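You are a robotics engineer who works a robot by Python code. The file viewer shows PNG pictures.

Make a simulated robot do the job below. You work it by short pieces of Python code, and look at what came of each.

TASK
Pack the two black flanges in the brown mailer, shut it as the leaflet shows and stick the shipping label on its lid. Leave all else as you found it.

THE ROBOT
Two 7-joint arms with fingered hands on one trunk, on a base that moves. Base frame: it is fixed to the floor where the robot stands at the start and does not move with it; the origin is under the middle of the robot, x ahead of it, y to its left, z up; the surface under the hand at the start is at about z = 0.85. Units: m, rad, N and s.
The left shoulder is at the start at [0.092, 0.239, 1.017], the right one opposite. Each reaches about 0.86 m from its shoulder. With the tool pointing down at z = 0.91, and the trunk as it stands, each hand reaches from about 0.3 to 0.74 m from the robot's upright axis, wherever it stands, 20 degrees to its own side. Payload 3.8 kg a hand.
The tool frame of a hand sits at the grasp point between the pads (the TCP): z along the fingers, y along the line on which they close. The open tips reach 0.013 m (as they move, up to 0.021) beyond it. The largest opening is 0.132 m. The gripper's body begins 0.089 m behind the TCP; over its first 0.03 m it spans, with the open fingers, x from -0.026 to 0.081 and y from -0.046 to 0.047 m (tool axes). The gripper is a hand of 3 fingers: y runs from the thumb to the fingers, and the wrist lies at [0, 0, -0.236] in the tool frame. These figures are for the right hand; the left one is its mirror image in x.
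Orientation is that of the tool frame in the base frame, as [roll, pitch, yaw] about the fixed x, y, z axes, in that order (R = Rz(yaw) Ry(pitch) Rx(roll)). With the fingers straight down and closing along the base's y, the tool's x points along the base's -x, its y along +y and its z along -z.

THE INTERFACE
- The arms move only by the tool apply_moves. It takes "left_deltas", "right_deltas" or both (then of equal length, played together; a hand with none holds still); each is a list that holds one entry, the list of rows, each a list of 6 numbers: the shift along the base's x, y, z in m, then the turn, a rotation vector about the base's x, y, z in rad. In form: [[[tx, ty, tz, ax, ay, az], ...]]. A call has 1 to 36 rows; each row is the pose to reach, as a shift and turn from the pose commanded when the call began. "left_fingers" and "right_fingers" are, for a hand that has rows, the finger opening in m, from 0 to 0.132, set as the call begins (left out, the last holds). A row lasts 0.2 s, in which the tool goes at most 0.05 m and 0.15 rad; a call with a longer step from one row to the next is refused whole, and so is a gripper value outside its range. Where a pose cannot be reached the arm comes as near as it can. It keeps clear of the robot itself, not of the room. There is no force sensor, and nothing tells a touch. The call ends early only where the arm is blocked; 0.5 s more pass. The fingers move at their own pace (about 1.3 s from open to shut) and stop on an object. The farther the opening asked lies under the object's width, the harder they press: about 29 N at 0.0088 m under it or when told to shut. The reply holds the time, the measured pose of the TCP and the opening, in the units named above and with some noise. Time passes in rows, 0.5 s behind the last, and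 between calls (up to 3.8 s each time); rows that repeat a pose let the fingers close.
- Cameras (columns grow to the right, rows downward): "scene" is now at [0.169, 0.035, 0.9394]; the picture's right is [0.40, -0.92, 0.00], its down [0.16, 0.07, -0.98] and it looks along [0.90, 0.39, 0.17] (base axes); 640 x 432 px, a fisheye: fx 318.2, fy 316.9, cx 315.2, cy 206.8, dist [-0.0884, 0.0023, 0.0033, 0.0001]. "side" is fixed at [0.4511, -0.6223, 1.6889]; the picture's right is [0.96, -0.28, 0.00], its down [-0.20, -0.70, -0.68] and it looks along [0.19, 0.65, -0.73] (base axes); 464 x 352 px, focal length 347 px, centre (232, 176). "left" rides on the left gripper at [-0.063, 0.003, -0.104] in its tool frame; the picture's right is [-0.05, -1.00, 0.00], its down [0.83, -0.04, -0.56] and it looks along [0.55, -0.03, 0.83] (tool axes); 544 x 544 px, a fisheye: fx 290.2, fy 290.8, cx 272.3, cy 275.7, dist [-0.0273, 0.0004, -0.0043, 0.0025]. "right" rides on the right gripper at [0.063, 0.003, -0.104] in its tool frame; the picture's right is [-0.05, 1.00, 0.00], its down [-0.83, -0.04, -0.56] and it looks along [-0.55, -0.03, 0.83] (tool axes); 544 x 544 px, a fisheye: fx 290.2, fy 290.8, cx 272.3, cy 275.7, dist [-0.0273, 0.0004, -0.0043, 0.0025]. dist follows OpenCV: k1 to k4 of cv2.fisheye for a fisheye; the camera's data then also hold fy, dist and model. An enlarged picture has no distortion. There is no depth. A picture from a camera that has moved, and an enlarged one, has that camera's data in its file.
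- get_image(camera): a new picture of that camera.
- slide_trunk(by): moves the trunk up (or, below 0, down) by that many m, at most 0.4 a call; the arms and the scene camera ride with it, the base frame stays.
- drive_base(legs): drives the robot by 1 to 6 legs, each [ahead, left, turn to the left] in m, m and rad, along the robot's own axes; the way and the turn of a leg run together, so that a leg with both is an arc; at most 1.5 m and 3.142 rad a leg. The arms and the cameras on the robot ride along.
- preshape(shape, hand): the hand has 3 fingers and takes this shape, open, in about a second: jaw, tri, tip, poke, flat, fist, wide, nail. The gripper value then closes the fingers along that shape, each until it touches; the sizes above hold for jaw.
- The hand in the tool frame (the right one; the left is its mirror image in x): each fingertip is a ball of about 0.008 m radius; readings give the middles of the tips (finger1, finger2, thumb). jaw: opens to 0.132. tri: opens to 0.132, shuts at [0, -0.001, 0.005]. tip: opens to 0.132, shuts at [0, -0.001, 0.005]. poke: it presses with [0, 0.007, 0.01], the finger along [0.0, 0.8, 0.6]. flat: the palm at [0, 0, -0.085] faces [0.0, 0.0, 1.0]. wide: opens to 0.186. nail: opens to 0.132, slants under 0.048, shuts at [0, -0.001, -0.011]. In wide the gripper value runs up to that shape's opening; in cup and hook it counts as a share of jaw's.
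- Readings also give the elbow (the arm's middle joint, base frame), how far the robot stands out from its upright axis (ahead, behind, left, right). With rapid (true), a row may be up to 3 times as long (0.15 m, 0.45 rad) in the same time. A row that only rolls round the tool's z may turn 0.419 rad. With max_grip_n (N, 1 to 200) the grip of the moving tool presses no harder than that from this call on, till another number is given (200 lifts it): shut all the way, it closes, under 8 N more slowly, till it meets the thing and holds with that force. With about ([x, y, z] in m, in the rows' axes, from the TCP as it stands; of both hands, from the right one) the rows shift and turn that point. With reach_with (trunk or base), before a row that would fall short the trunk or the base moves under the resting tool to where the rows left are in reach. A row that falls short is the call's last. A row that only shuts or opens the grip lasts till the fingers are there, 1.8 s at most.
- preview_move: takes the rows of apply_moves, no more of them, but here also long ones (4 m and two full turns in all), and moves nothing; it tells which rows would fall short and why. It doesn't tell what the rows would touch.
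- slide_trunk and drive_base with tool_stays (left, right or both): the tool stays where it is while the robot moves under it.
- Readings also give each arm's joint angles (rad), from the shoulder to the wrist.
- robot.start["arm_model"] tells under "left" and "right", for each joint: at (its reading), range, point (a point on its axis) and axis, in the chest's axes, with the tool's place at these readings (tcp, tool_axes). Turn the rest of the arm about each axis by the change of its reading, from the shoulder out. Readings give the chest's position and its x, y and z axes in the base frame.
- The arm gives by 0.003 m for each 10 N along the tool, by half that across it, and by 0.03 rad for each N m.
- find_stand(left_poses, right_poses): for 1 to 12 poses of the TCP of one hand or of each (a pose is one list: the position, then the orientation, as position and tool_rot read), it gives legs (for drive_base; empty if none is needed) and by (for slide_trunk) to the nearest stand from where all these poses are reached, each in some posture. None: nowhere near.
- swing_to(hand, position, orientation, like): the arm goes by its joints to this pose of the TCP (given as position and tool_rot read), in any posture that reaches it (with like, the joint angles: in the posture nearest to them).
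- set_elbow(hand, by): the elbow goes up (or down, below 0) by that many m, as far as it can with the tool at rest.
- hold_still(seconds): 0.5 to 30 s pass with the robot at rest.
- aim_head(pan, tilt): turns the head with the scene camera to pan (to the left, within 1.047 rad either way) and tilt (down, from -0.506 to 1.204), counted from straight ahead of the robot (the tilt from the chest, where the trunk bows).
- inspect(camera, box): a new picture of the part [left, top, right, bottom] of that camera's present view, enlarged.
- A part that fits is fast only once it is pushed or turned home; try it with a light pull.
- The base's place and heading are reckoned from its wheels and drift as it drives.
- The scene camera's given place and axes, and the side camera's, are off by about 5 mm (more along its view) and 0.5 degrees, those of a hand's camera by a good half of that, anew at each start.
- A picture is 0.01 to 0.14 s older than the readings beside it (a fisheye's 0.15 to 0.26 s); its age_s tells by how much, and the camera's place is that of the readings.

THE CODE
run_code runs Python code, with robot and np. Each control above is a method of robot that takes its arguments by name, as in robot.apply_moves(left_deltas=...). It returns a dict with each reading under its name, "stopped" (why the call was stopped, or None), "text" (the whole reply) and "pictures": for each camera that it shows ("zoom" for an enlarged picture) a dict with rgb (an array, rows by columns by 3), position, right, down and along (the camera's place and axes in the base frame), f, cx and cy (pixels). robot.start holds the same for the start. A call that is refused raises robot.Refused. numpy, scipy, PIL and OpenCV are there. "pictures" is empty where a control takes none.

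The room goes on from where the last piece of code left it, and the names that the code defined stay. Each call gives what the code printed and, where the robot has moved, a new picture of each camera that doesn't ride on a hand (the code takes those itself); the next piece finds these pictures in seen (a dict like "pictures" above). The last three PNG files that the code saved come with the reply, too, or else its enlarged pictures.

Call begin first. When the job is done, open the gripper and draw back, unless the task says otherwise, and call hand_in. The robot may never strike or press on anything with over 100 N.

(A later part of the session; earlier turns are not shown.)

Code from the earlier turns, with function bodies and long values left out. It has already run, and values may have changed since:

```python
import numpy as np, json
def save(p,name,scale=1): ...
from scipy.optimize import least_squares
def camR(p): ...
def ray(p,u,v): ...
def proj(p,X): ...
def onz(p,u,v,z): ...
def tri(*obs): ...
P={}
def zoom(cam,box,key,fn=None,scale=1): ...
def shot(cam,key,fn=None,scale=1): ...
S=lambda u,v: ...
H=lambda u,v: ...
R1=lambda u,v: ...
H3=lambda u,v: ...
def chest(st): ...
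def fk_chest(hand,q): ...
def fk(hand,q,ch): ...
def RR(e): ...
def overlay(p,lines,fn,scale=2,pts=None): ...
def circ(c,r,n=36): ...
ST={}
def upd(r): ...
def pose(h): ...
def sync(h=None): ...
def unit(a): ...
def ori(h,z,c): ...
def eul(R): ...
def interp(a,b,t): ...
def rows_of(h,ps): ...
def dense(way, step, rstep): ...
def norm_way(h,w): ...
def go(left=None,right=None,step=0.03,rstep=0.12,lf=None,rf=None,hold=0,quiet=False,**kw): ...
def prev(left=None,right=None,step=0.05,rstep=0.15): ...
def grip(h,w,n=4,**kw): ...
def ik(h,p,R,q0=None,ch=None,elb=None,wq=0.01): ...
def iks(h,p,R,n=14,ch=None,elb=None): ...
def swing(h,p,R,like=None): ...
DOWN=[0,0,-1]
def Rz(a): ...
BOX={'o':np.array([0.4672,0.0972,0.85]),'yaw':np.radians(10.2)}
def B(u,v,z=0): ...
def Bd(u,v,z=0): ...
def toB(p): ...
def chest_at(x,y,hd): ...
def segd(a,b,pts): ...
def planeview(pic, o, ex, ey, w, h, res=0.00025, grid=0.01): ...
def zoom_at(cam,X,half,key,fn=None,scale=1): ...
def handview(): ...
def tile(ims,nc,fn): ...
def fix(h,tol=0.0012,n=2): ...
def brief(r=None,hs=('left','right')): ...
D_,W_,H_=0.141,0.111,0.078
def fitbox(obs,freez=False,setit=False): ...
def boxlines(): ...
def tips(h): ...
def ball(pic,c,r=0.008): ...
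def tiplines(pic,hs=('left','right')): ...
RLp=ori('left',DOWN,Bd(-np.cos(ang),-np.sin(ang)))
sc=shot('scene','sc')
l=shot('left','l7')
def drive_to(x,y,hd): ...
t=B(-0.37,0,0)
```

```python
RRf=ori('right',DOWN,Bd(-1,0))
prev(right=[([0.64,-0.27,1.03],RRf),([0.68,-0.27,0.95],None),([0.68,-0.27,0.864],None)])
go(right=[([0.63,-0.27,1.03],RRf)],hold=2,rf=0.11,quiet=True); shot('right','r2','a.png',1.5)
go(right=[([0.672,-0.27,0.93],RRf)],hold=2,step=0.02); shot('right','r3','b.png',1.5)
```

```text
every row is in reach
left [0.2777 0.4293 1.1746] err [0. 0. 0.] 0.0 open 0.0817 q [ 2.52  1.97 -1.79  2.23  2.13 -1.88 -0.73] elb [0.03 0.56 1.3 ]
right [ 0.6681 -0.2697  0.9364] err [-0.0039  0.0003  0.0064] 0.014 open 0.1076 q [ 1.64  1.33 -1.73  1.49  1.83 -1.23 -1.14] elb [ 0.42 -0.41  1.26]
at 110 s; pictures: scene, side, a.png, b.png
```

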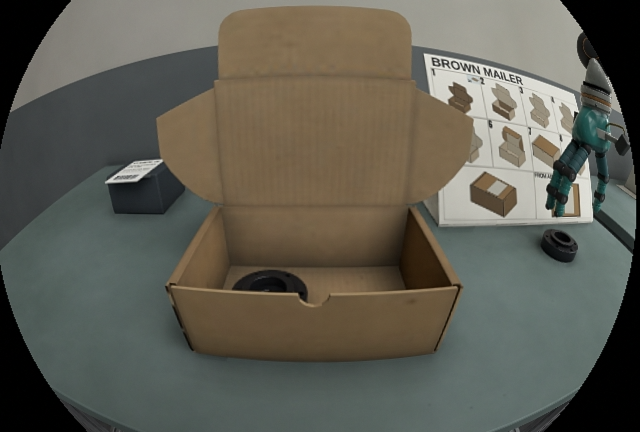

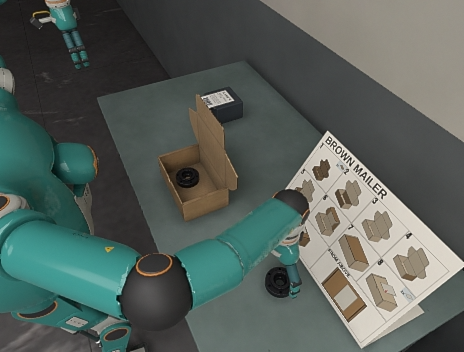

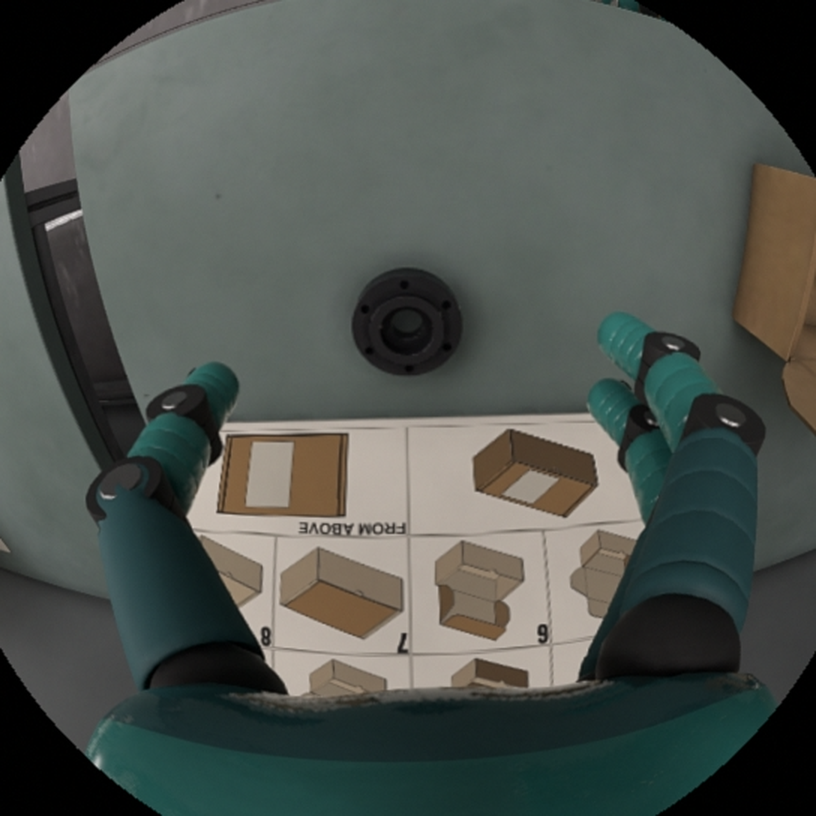

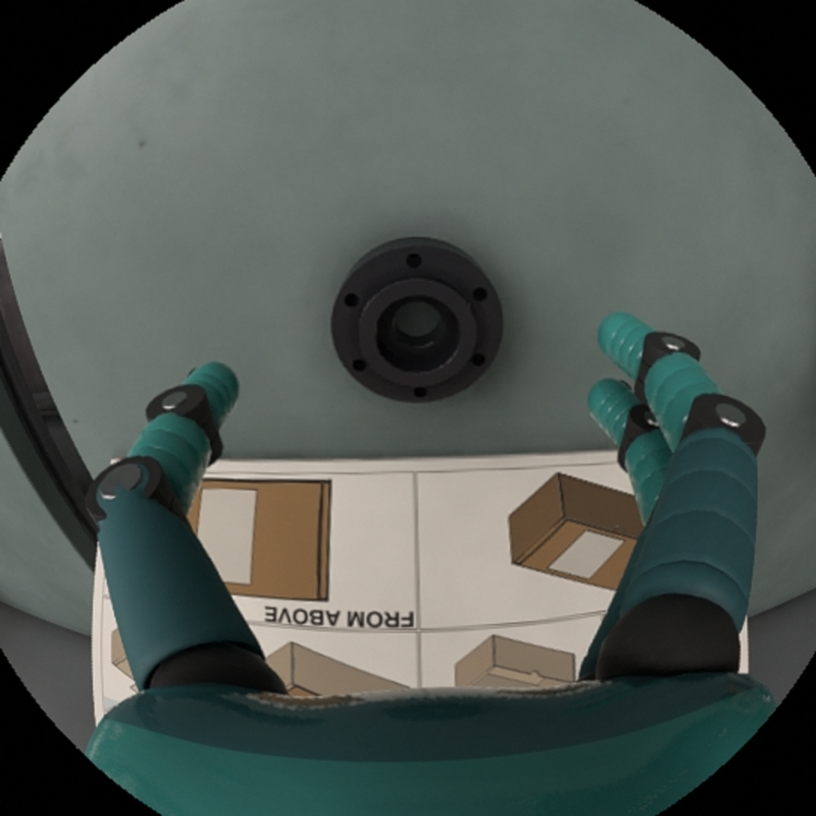

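```python
a=[(404,284),(446,305),(447,346),(408,368),(368,350),(364,309)]
b=[(413,260),(480,294),(478,360),(419,391),(359,365),(351,300)]
X=np.array([tri((P['r2'],u/1.5,v/1.5),(P['r3'],s_/1.5,t/1.5))[0] for (u,v),(s_,t) in zip(a,b)]); print(X.mean(0),X[:,2])
for z in [0.866,0.87]:
    print(z,np.mean([onz(P['r3'],u/1.5,v/1.5,z) for u,v in b],0),np.mean([onz(P['r2'],u/1.5,v/1.5,z) for u,v in a],0),np.linalg.norm(onz(P['r3'],331/1.5,326/1.5,z)-onz(P['r3'],504/1.5,324/1.5,z)))
F2=np.mean([onz(P['r3'],u/1.5,v/1.5,0.869) for u,v in b],0)
sync('right')
go(right=[([F2[0],F2[1],0.885],RRf)],step=0.012,hold=1,rf=0.1,quiet=True); fix('right'); brief(hs=['right'])
l=shot('right','r4'); overlay(l,tiplines(l,['right'])+[(circ([F2[0],F2[1],0.869],0.037),'red')],'a.png',2)
```

```text
[ 0.685  -0.2663  0.8595] [0.8881 0.8818 0.8663 0.8488 0.8154 0.8562]
0.866 [ 0.6794 -0.265   0.866 ] [ 0.6811 -0.2659  0.866 ] 0.07513027647990873
0.87 [ 0.6777 -0.2652  0.87  ] [ 0.6794 -0.2661  0.87  ] 0.07339416379406447
right [ 0.677  -0.2658  0.8858] err [-0.0012 -0.0006  0.0008] 0.003 open 0.0977 q [ 1.54  1.24 -1.75  1.39  1.83 -1.15 -1.17] elb [ 0.44 -0.39  1.24]
at 113 s; pictures: scene, side, a.png
```

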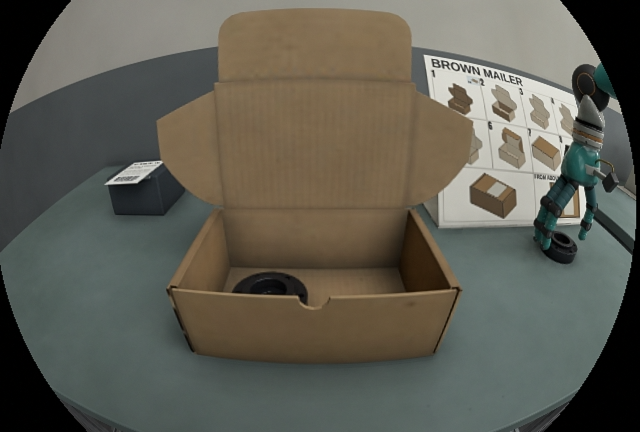

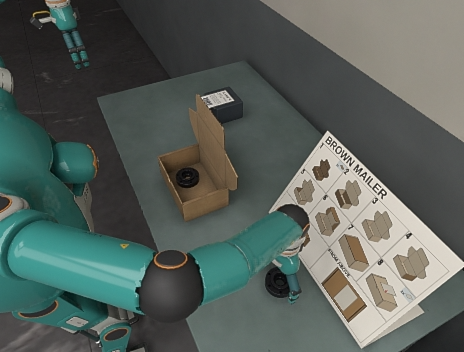

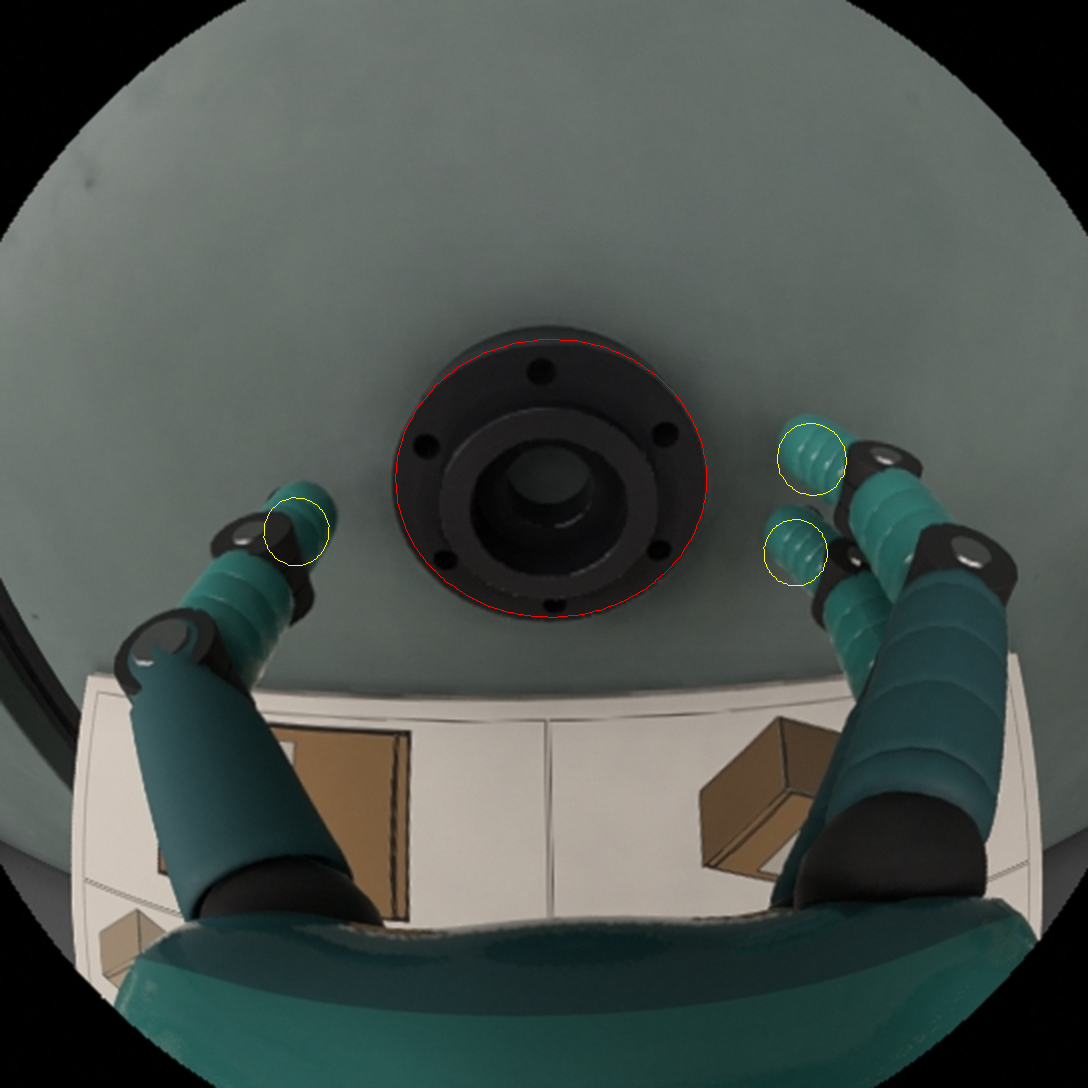

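```python
go(right=[([F2[0]+0.001,F2[1]+0.002,0.864],RRf)],step=0.005,hold=1,quiet=True); brief(hs=['right'])
grip('right',0.06,n=6,quiet=True); print(ST['right_fingertips'],ST['right_opening']); zg=pose('right')[0][2]
go(right=[([F2[0]-0.003,F2[1]+0.002,0.90],RRf)],step=0.008,quiet=True); print(ST['right_fingertips'],ST['right_opening'])
ang=np.radians(48)
RRp=ori('right',DOWN,Bd(-np.cos(ang),np.sin(ang)))
if ST['right_opening']>0.063:
    go(right=[([0.60,-0.25,1.0],None),(B(0.03,-0.16,0.15),ori('right',DOWN,Bd(-1,0.5))),(B(0.05,-0.05,0.13),RRp)],step=0.02,rstep=0.08,hold=2)
l=shot('right','r5'); sc=shot('scene','sc')
overlay(l,boxlines(),'a.png',2); overlay(sc,boxlines()+tiplines(sc,['right']),'b.png',2)
```

```text
right [ 0.6793 -0.2659  0.8648] err [ 0.0001 -0.0027  0.0008] 0.002 open 0.0977 q [ 1.5   1.21 -1.75  1.36  1.82 -1.12 -1.18] elb [ 0.44 -0.39  1.22]
[[0.0118, 0.0388, 0.0044], [-0.0118, 0.0409, 0.0047], [0.0003, -0.044, 0.0041]] 0.0663
[[0.0118, 0.0388, 0.0044], [-0.0118, 0.0409, 0.0047], [0.0003, -0.044, 0.0041]] 0.0663
left [0.2775 0.4303 1.1737] err [-0.0002  0.001  -0.0009] 0.002 open 0.0817 q [ 2.51  1.97 -1.8   2.23  2.13 -1.88 -0.73] elb [0.03 0.56 1.3 ]
right [0.5231 0.05   0.9809] err [-0.0012 -0.0016  0.0009] 0.014 open 0.0663 q [ 1.92  0.78 -1.68  1.8   1.86 -1.23  0.6 ] elb [ 0.48 -0.23  1.31]
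at 124 s; pictures: scene, side, a.png, b.png
```

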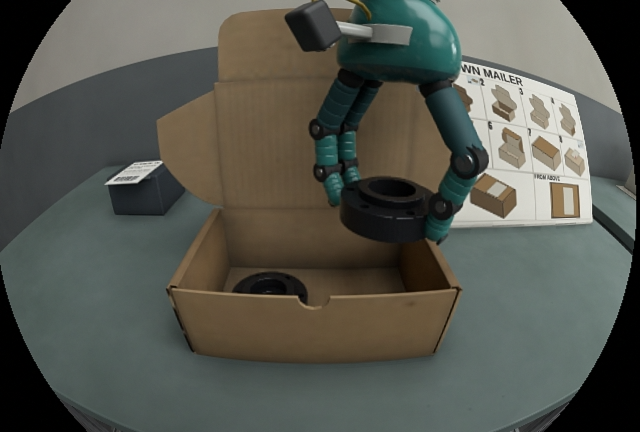

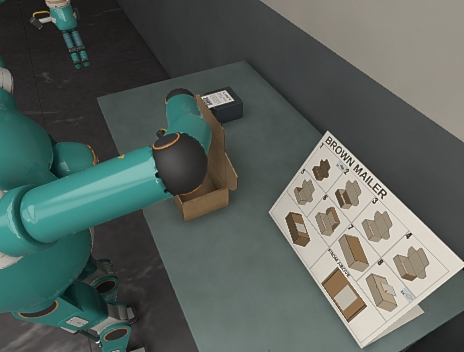

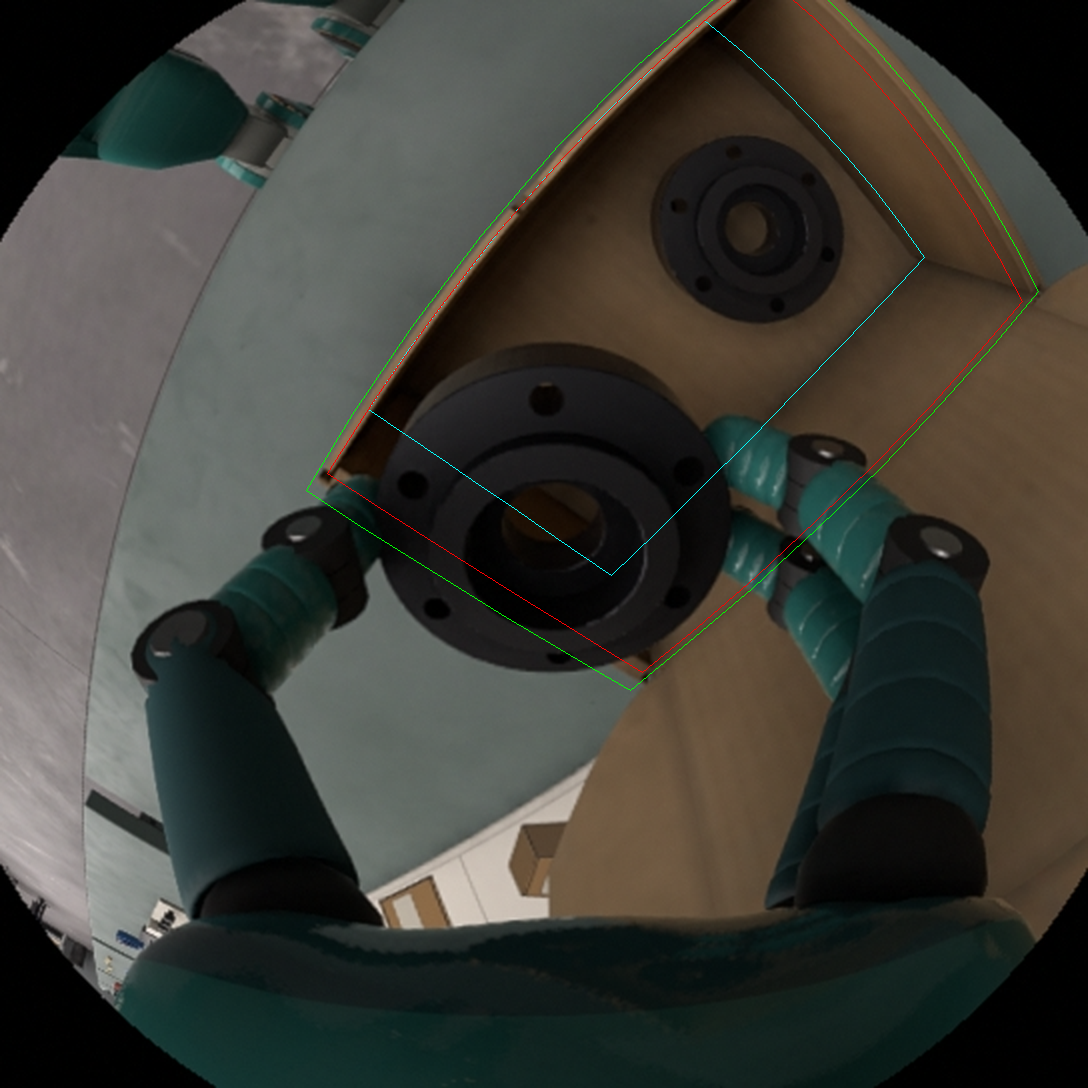

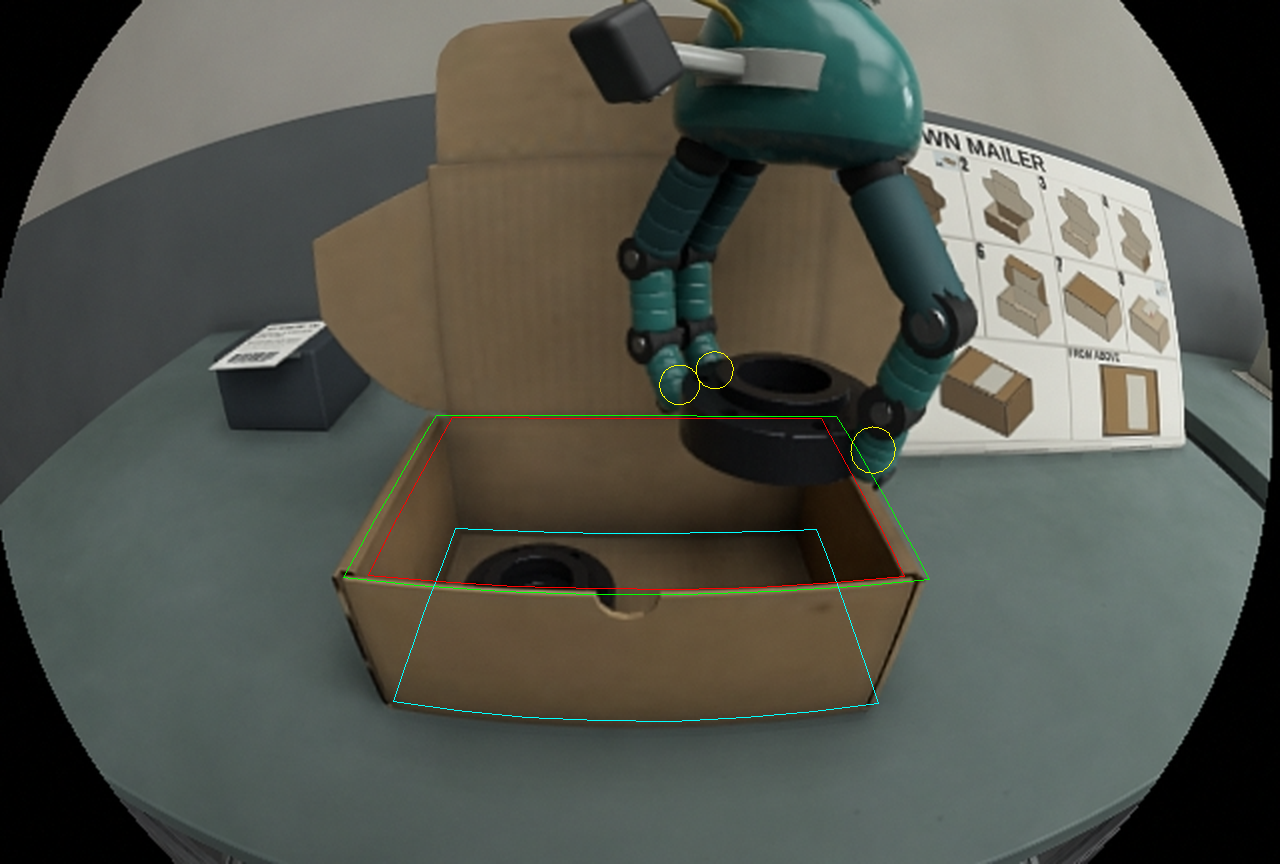

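```python
l=P['r5']
o2=[(l,'FRt',318/2,481/2),(l,'BRt',642/2,683/2),(l,'BLt',1040/2,289/2),(l,(0,-0.0135,H_),511/2,209/2)]
fitbox(o2,True); x=fitbox(o2)
sc=P['sc']; o1=[(sc,'FLt',334/2,576/2),(sc,'FRt',925/2,576/2),(sc,'FLb',388/2,703/2),(sc,'FRb',872/2,705/2)]
y=fitbox(o1)
BOX['o'][:2]=(x[:2]+y[:2])/2; BOX['yaw']=(x[2]+y[2])/2
print('flange1',toB(np.mean([onz(l,u/2,v/2,0.872) for u,v in [(734,152),(808,180),(828,254),(777,305),(703,284),(679,205)]],0)))
ang=np.radians(50); RRp=ori('right',DOWN,Bd(-np.cos(ang),np.sin(ang)))
sync('right')
go(right=[(B(0.066,-0.039,0.11),RRp),(B(0.066,-0.039,0.055),None)],step=0.008,hold=1,quiet=True); fix('right'); brief(hs=['right'])
l=shot('right','r6'); sc=shot('scene','sc')
overlay(l,boxlines(),'a.png',2); overlay(sc,[],'b.png',2)
```

```text
fit [0.467  0.0976] 10.19 dz -0.0018 res mm [1.3 0.9 1.7 2.2]
fit [0.4666 0.0979] 10.16 dz 0.0 res mm [0.9 0.6 3.1 1.8]
fit [0.4653 0.0942] 10.95 dz 0.0 res mm [1.3 1.5 0.4 0.7]
flange1 [0.0689 0.0441 0.022 ]
right [0.5377 0.0693 0.9047] err [-0.0003 -0.0005 -0.0003] 0.004 open 0.0662 q [ 1.81  0.65 -1.75  1.67  1.75 -1.14  0.63] elb [ 0.49 -0.2   1.26]
at 127 s; pictures: scene, side, a.png, b.png
```

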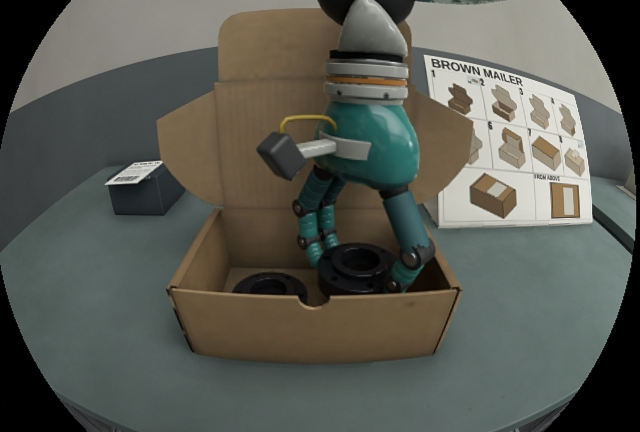

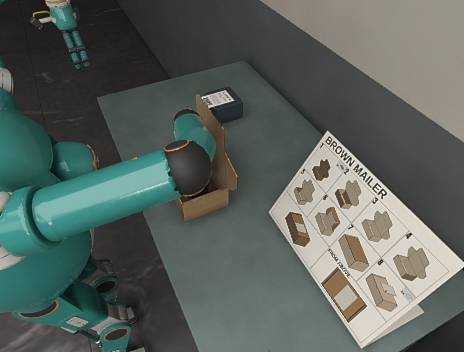

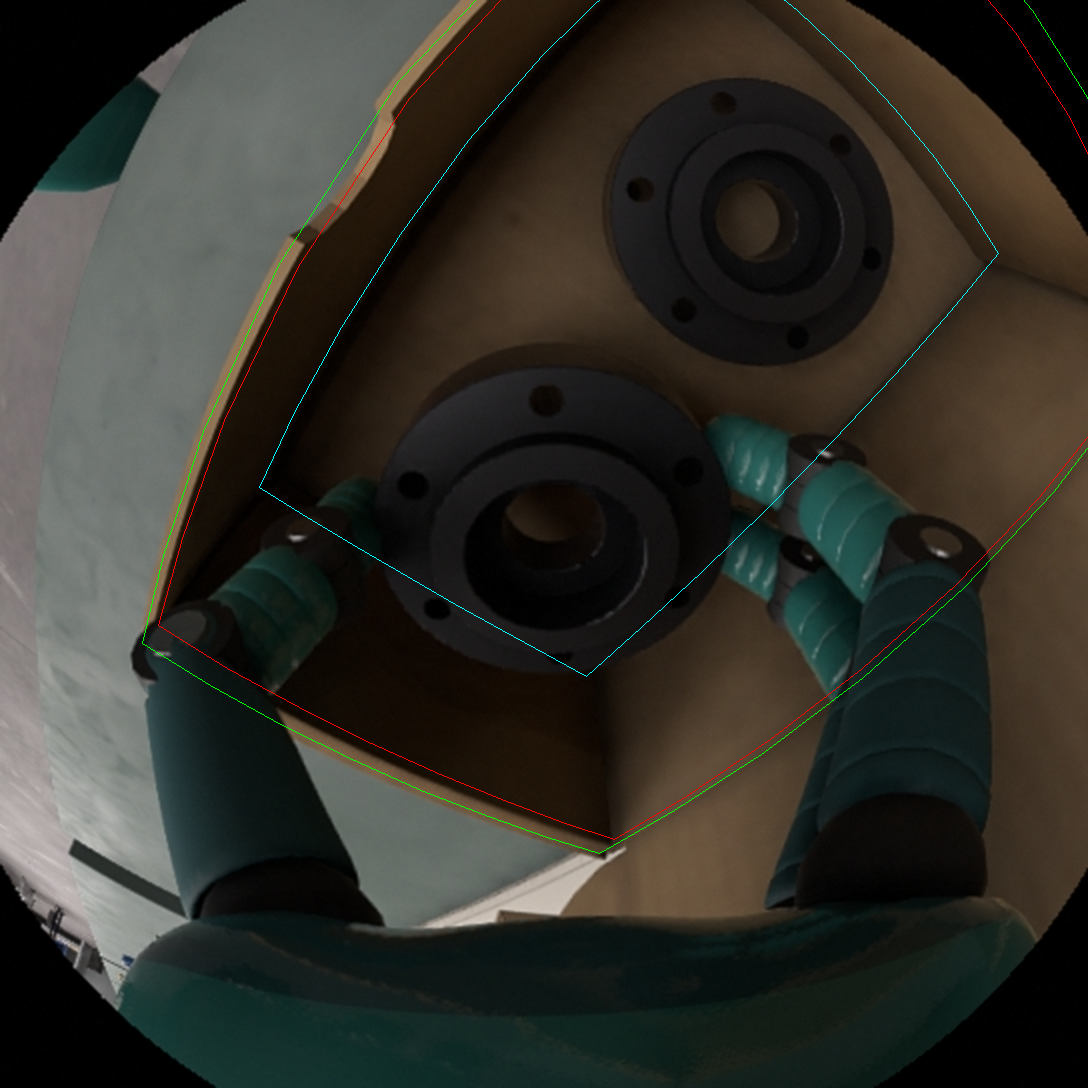

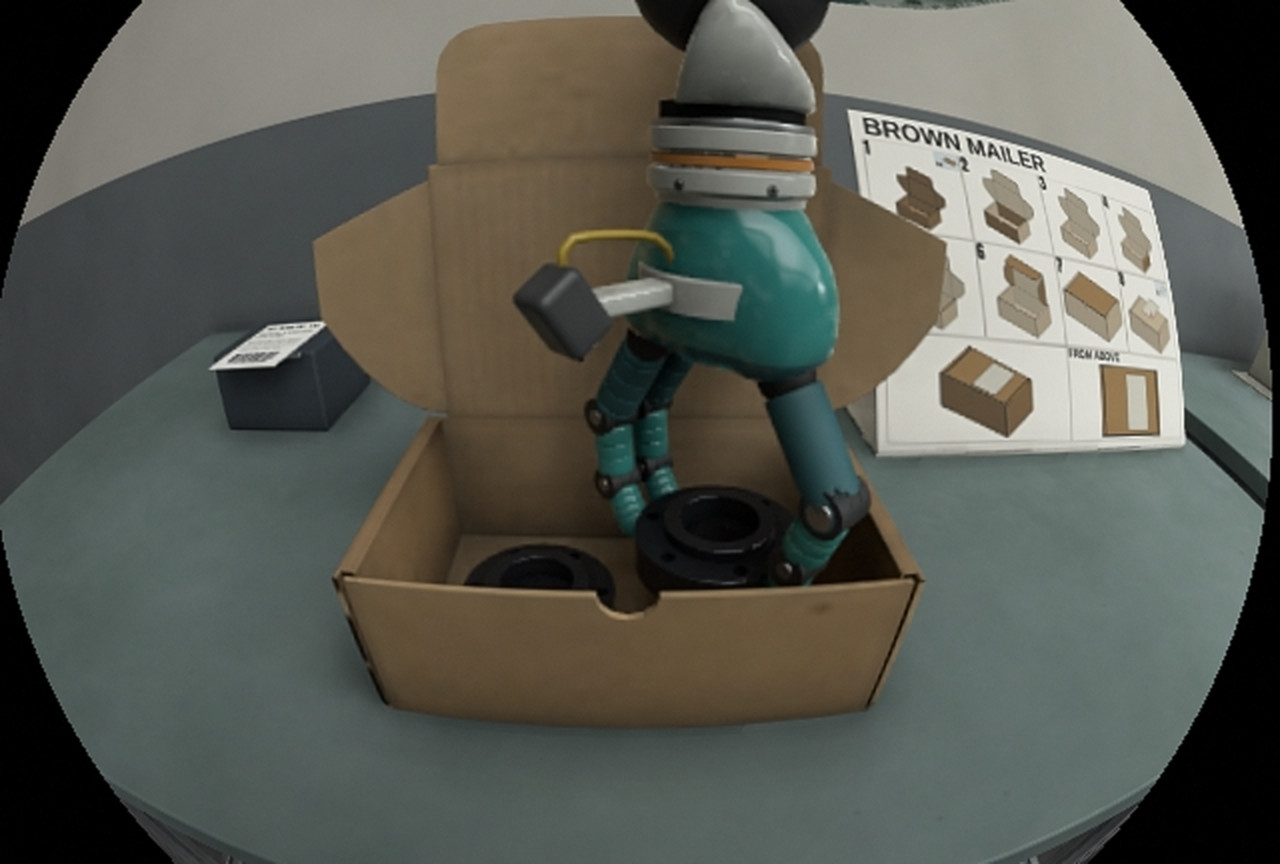

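```python
go(right=[(B(0.069,-0.039,0.04),RRp),(B(0.069,-0.039,0.022),None)],step=0.006,hold=1,quiet=True); brief(hs=['right'])
go(right=[(B(0.069,-0.039,0.0175),None)],step=0.002,hold=1,quiet=True); brief(hs=['right'])
grip('right',0.080,n=4,quiet=True)
go(right=[(B(0.067,-0.039,0.06),RRp),(B(0.064,-0.039,0.13),None)],step=0.008,quiet=True)
l=shot('right','r7'); overlay(l,boxlines(),'b.png',1.5)
go(right=[(B(0.0,-0.2,0.2),ori('right',DOWN,Bd(-1,0)))],step=0.03,quiet=True)
```

```text
right [0.5415 0.0696 0.871 ] err [ 0.0006 -0.0008 -0.001 ] 0.003 open 0.0662 q [ 1.76  0.61 -1.78  1.63  1.71 -1.09  0.62] elb [ 0.49 -0.19  1.24]
right [0.5407 0.0688 0.8669] err [-0.0002 -0.0016 -0.0006] 0.004 open 0.0662 q [ 1.75  0.61 -1.79  1.63  1.7  -1.08  0.63] elb [ 0.49 -0.19  1.24]
at 138 s; pictures: scene, side, b.png
```

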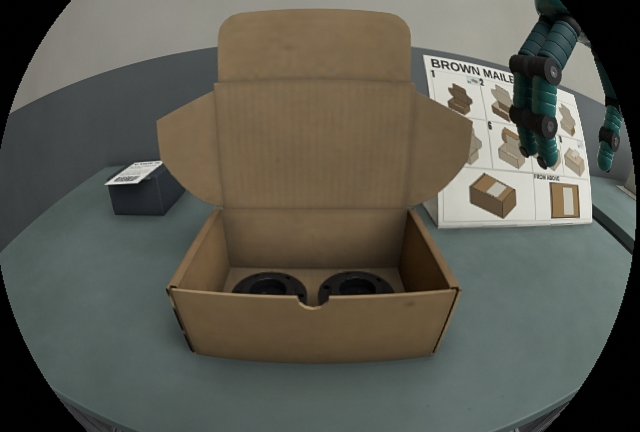

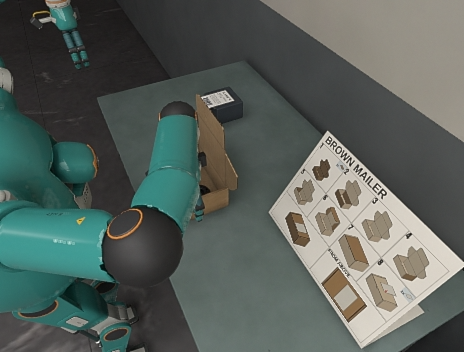

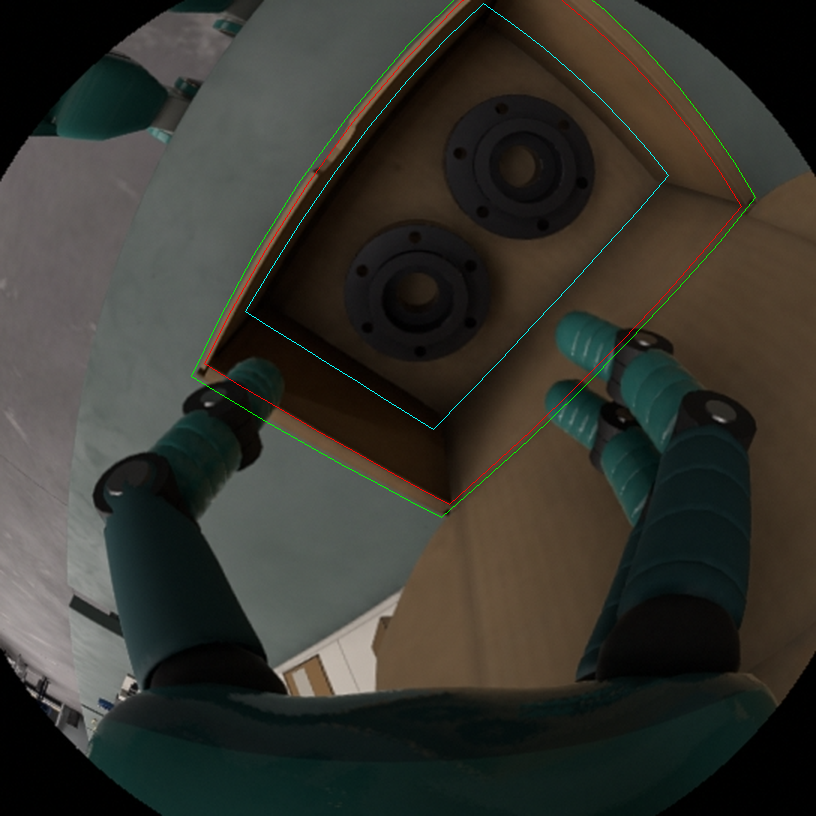

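```python
z=zoom('scene',[150,0,480,330],'z')
im=planeview(z,B(0.138,0,0.078),Bd(0,-1),[0,0,-1],(-0.19,0.19),(-0.23,0.02),res=0.0003); im.save('a.png')
```

```text
at 138 s; pictures: a.png
```

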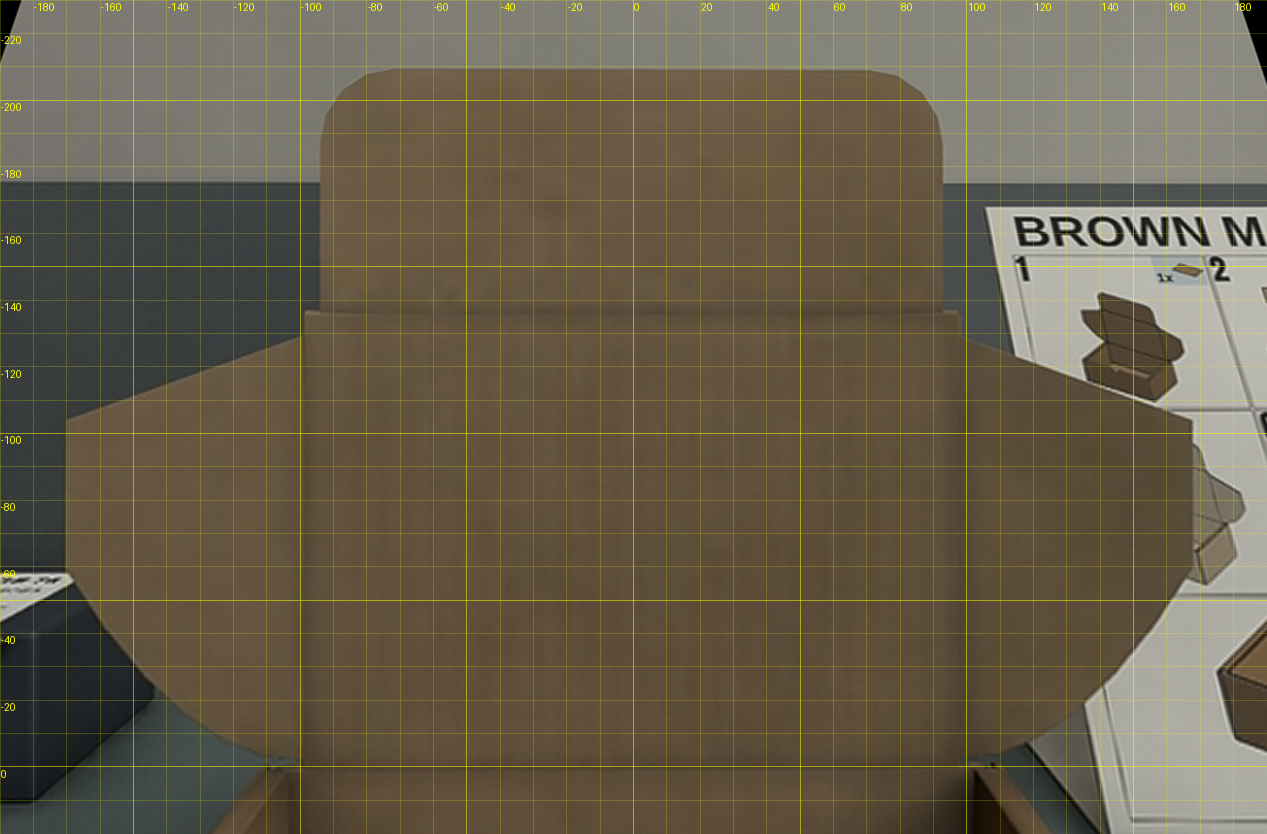

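```python
HU,HW=0.1395,0.078; LL,LW,TL=0.136,0.098,0.073
WING=[(0,0.002),(0.012,0.003),(0.025,0.009),(0.043,0.025),(0.058,0.042),(0.071,0.059),(0.071,0.104),(0,0.129)]
def lidf(th):
    t=np.radians(th); return B(HU,0,HW),Bd(-np.cos(t),0,np.sin(t)),Bd(-np.sin(t),0,-np.cos(t)),Bd(0,1,0)   # origin, along, inner normal, left
def wingf(th,ph,sg):  # sg=+1 left, -1 right
    o,e,n,v=lidf(th); f=np.radians(ph)
    return o+v*sg*LW,e,v*sg*np.cos(f)+n*np.sin(f),-n*np.cos(f)+v*sg*np.sin(f)   # origin, along crease, radial, outer normal
def tuckf(th,ps):
    o,e,n,v=lidf(th); f=np.radians(ps)
    return o+e*LL,v,e*np.cos(f)+n*np.sin(f),-n*np.cos(f)+e*np.sin(f)
def lidlines(th,pl,pr,ps):
    o,e,n,v=lidf(th); L=[([o+v*LW,o+v*LW+e*LL,o-v*LW+e*LL,o-v*LW],'lime')]
    for sg,ph in((1,pl),(-1,pr)):
        oo,ee,rr,_=wingf(th,ph,sg); L.append(([oo+rr*a+ee*b for a,b in WING],'cyan'))
    oo,vv,rr,_=tuckf(th,ps); L.append(([oo+vv*a+rr*b for a,b in [(0.0935,0),(0.0935,0.055),(0.087,0.067),(0.072,TL),(-0.072,TL),(-0.087,0.067),(-0.0935,0.055),(-0.0935,0)]],'magenta'))
    return L
def feat(k,x):
    th,pl,pr,ps=x; o,e,n,v=lidf(th)
    if k=='LL': return o+v*LW+e*LL
    if k=='LR': return o-v*LW+e*LL
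    if k[0]=='W':
        oo,ee,rr,_=wingf(th,pl if k[1]=='L' else pr,1 if k[1]=='L' else -1); return oo+rr*0.071+ee*(0.104 if k[2]=='t' else 0.059)
    oo,vv,rr,_=tuckf(th,ps); return oo+rr*TL+vv*{'TL':0.072,'TR':-0.072,'TM':0}[k]
def fitlid(obs,x0):
    def f(x):
        e=[]
        for p,k,u,v in obs:
            oo,d=ray(p,u,v); w=feat(k,x)-oo; e+=list((w-d*(w@d))*1000)
        return np.array(e+list((x-np.array(x0))*0.01))
    s=least_squares(f,np.array(x0,float)); print('theta,phiL,phiR,psi',s.x.round(1),'res',np.linalg.norm(s.fun[:-4].reshape(-1,3),axis=1).round(1)); return s.x
def wingpose(h,th,ph,rad=0.055,s=0.07,al=30,off=0.010,pho=None):
    sg=1 if h=='left' else -1
    o,e,r,nb=wingf(th,ph,sg); tip=o+r*rad+e*s+nb*off
    _,e2,r2,nb2=wingf(th,ph if pho is None else pho,sg); a=np.radians(al)
    R=ori(h,-e2*np.cos(a)-r2*np.sin(a),-nb2)
    return tip-R@np.array([-sg*0.012,0.018,0.015]),R
upd(robot.preshape(shape='flat',hand='right')); sync()
# left camera watches from the left
Rw=ori('left',Bd(0.15,-0.6,-0.8),Bd(0,1,0))
prev(left=[(B(0.0,0.33,0.25),ori('left',DOWN,Bd(-1,1))),(B(0.05,0.33,0.17),Rw)])
p0=wingpose('right',90,-10,rad=0.13,s=0.09)
prev(right=[(B(0.05,-0.27,0.2),None),p0]+[wingpose('right',90,a) for a in range(-10,141,15)])
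```

```text
every row is in reach
every row is in reach
at 139 s; pictures: scene, side
```

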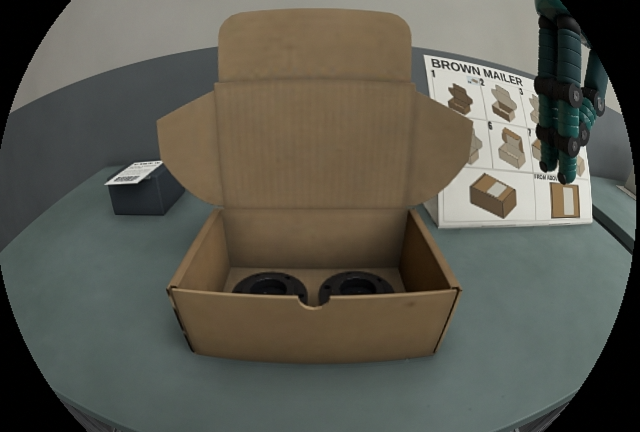

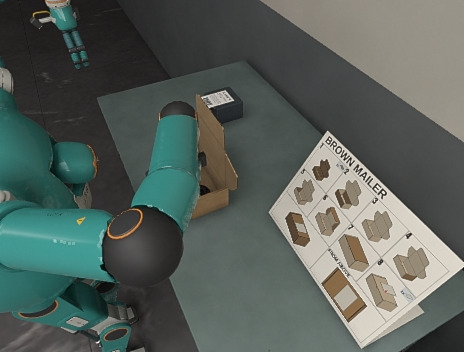

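```python
go(left=[(B(0.0,0.33,0.25),ori('left',DOWN,Bd(-1,1))),(B(0.05,0.30,0.17),Rw)],lf=0.132,quiet=True)
go(right=[(B(0.05,-0.27,0.2),None),p0,wingpose('right',90,-10)],step=0.02,rstep=0.08,hold=1,quiet=True); fix('right'); brief()
def look(x=None,cams=('scene','left','right'),sc=1.5):
    for c,fn in zip(cams,['a.png','b.png','c.png']):
        p=shot(c,c); overlay(p,lidlines(*x) if x is not None else [],fn,sc if c!='scene' else 2)
look([90,0,0,0])
```

```text
left [0.458  0.3996 1.0262] err [-0.0022 -0.0005  0.0062] 0.013 open 0.131 q [ 0.52  1.34 -0.14  1.84  1.94 -1.42 -2.72] elb [0.11 0.58 1.13]
right [ 0.6681 -0.0414  1.0023] err [-0.001  -0.0013  0.0003] 0.009 open 0.0002 q [ 1.61  1.02 -1.48  1.24  2.27 -1.28 -1.31] elb [ 0.47 -0.33  1.24]
at 151 s; pictures: scene, side, a.png, b.png, c.png
```

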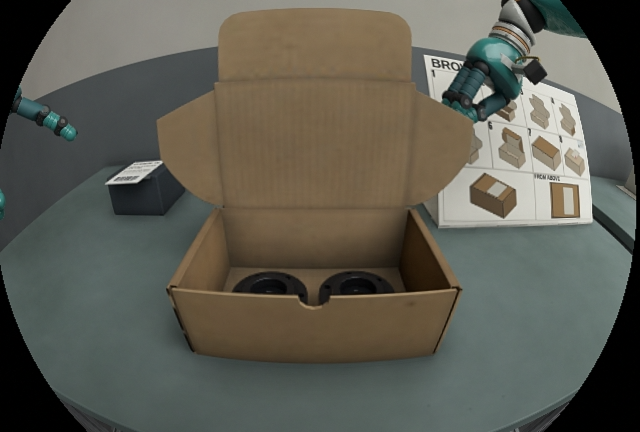

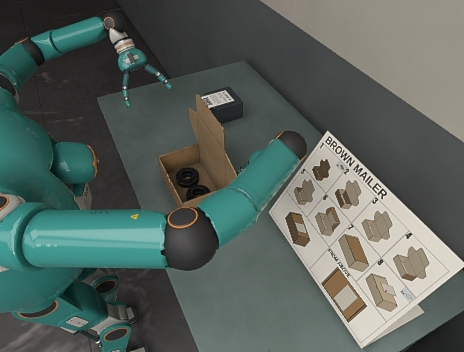

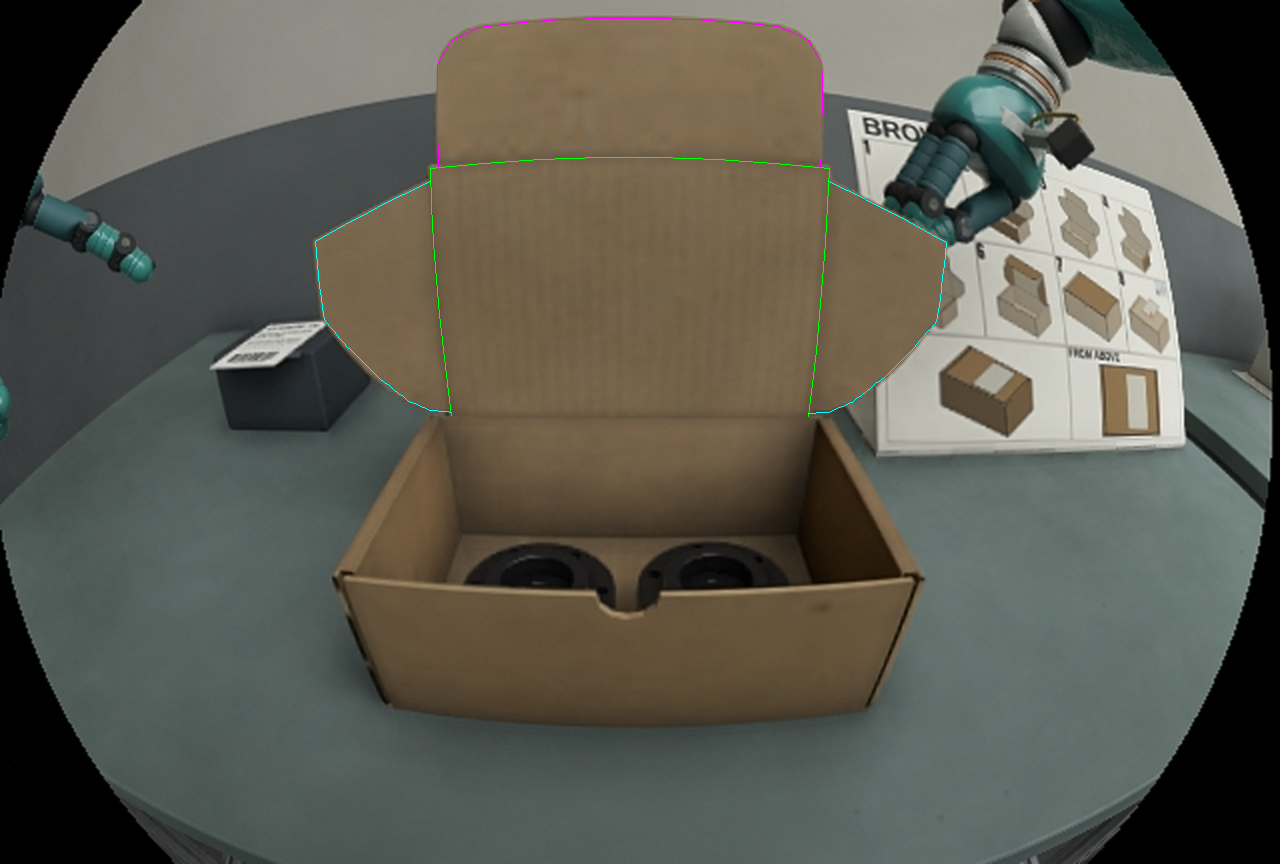

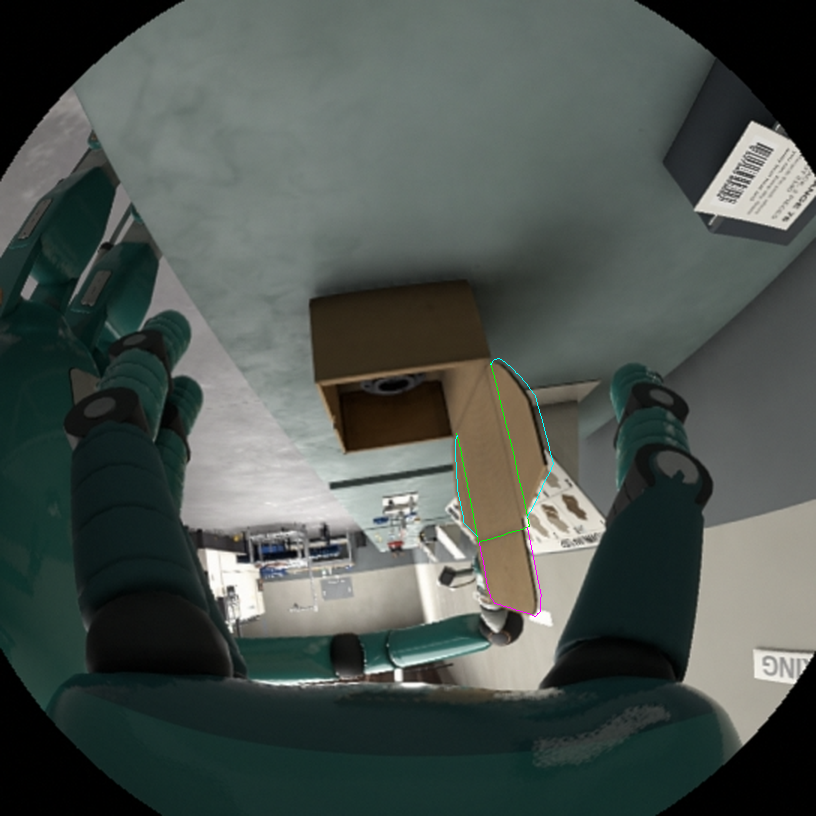

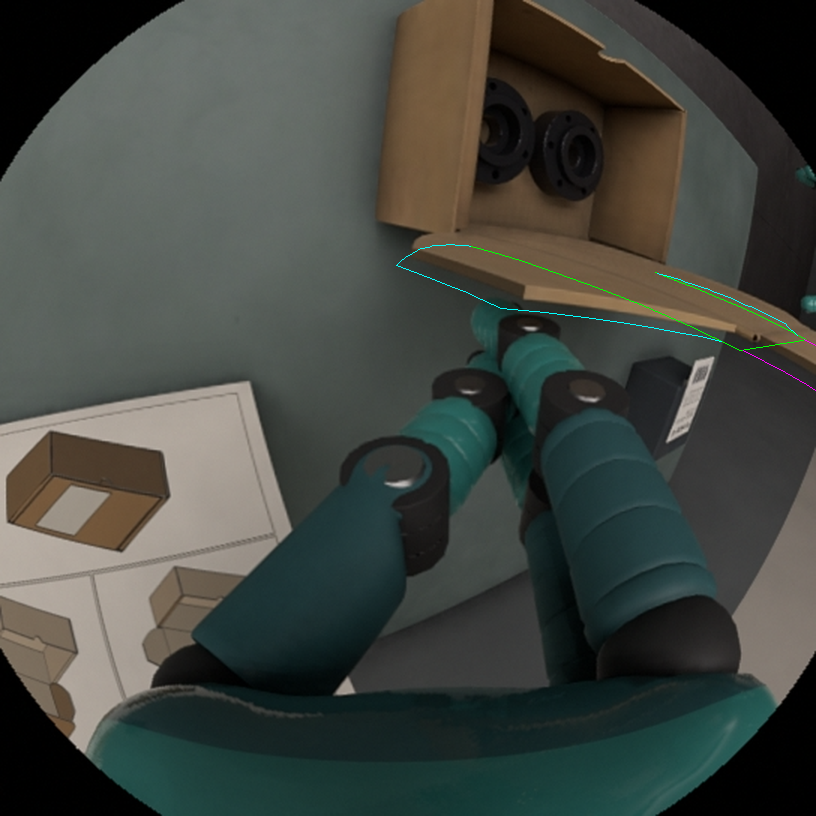

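```python
go(right=[wingpose('right',90,a) for a in range(-5,41,5)],step=0.01,rstep=0.09,hold=1,quiet=True); brief(hs=['right'])
look([90,0,40,0])
```

```text
right [ 0.6013 -0.0525  1.0029] err [-0.0005  0.0011  0.0009] 0.01 open 0.0002 q [ 1.83  1.36 -1.78  2.05  1.68 -0.69  0.17] elb [ 0.41 -0.4   1.3 ]
at 153 s; pictures: scene, side, a.png, b.png, c.png
```

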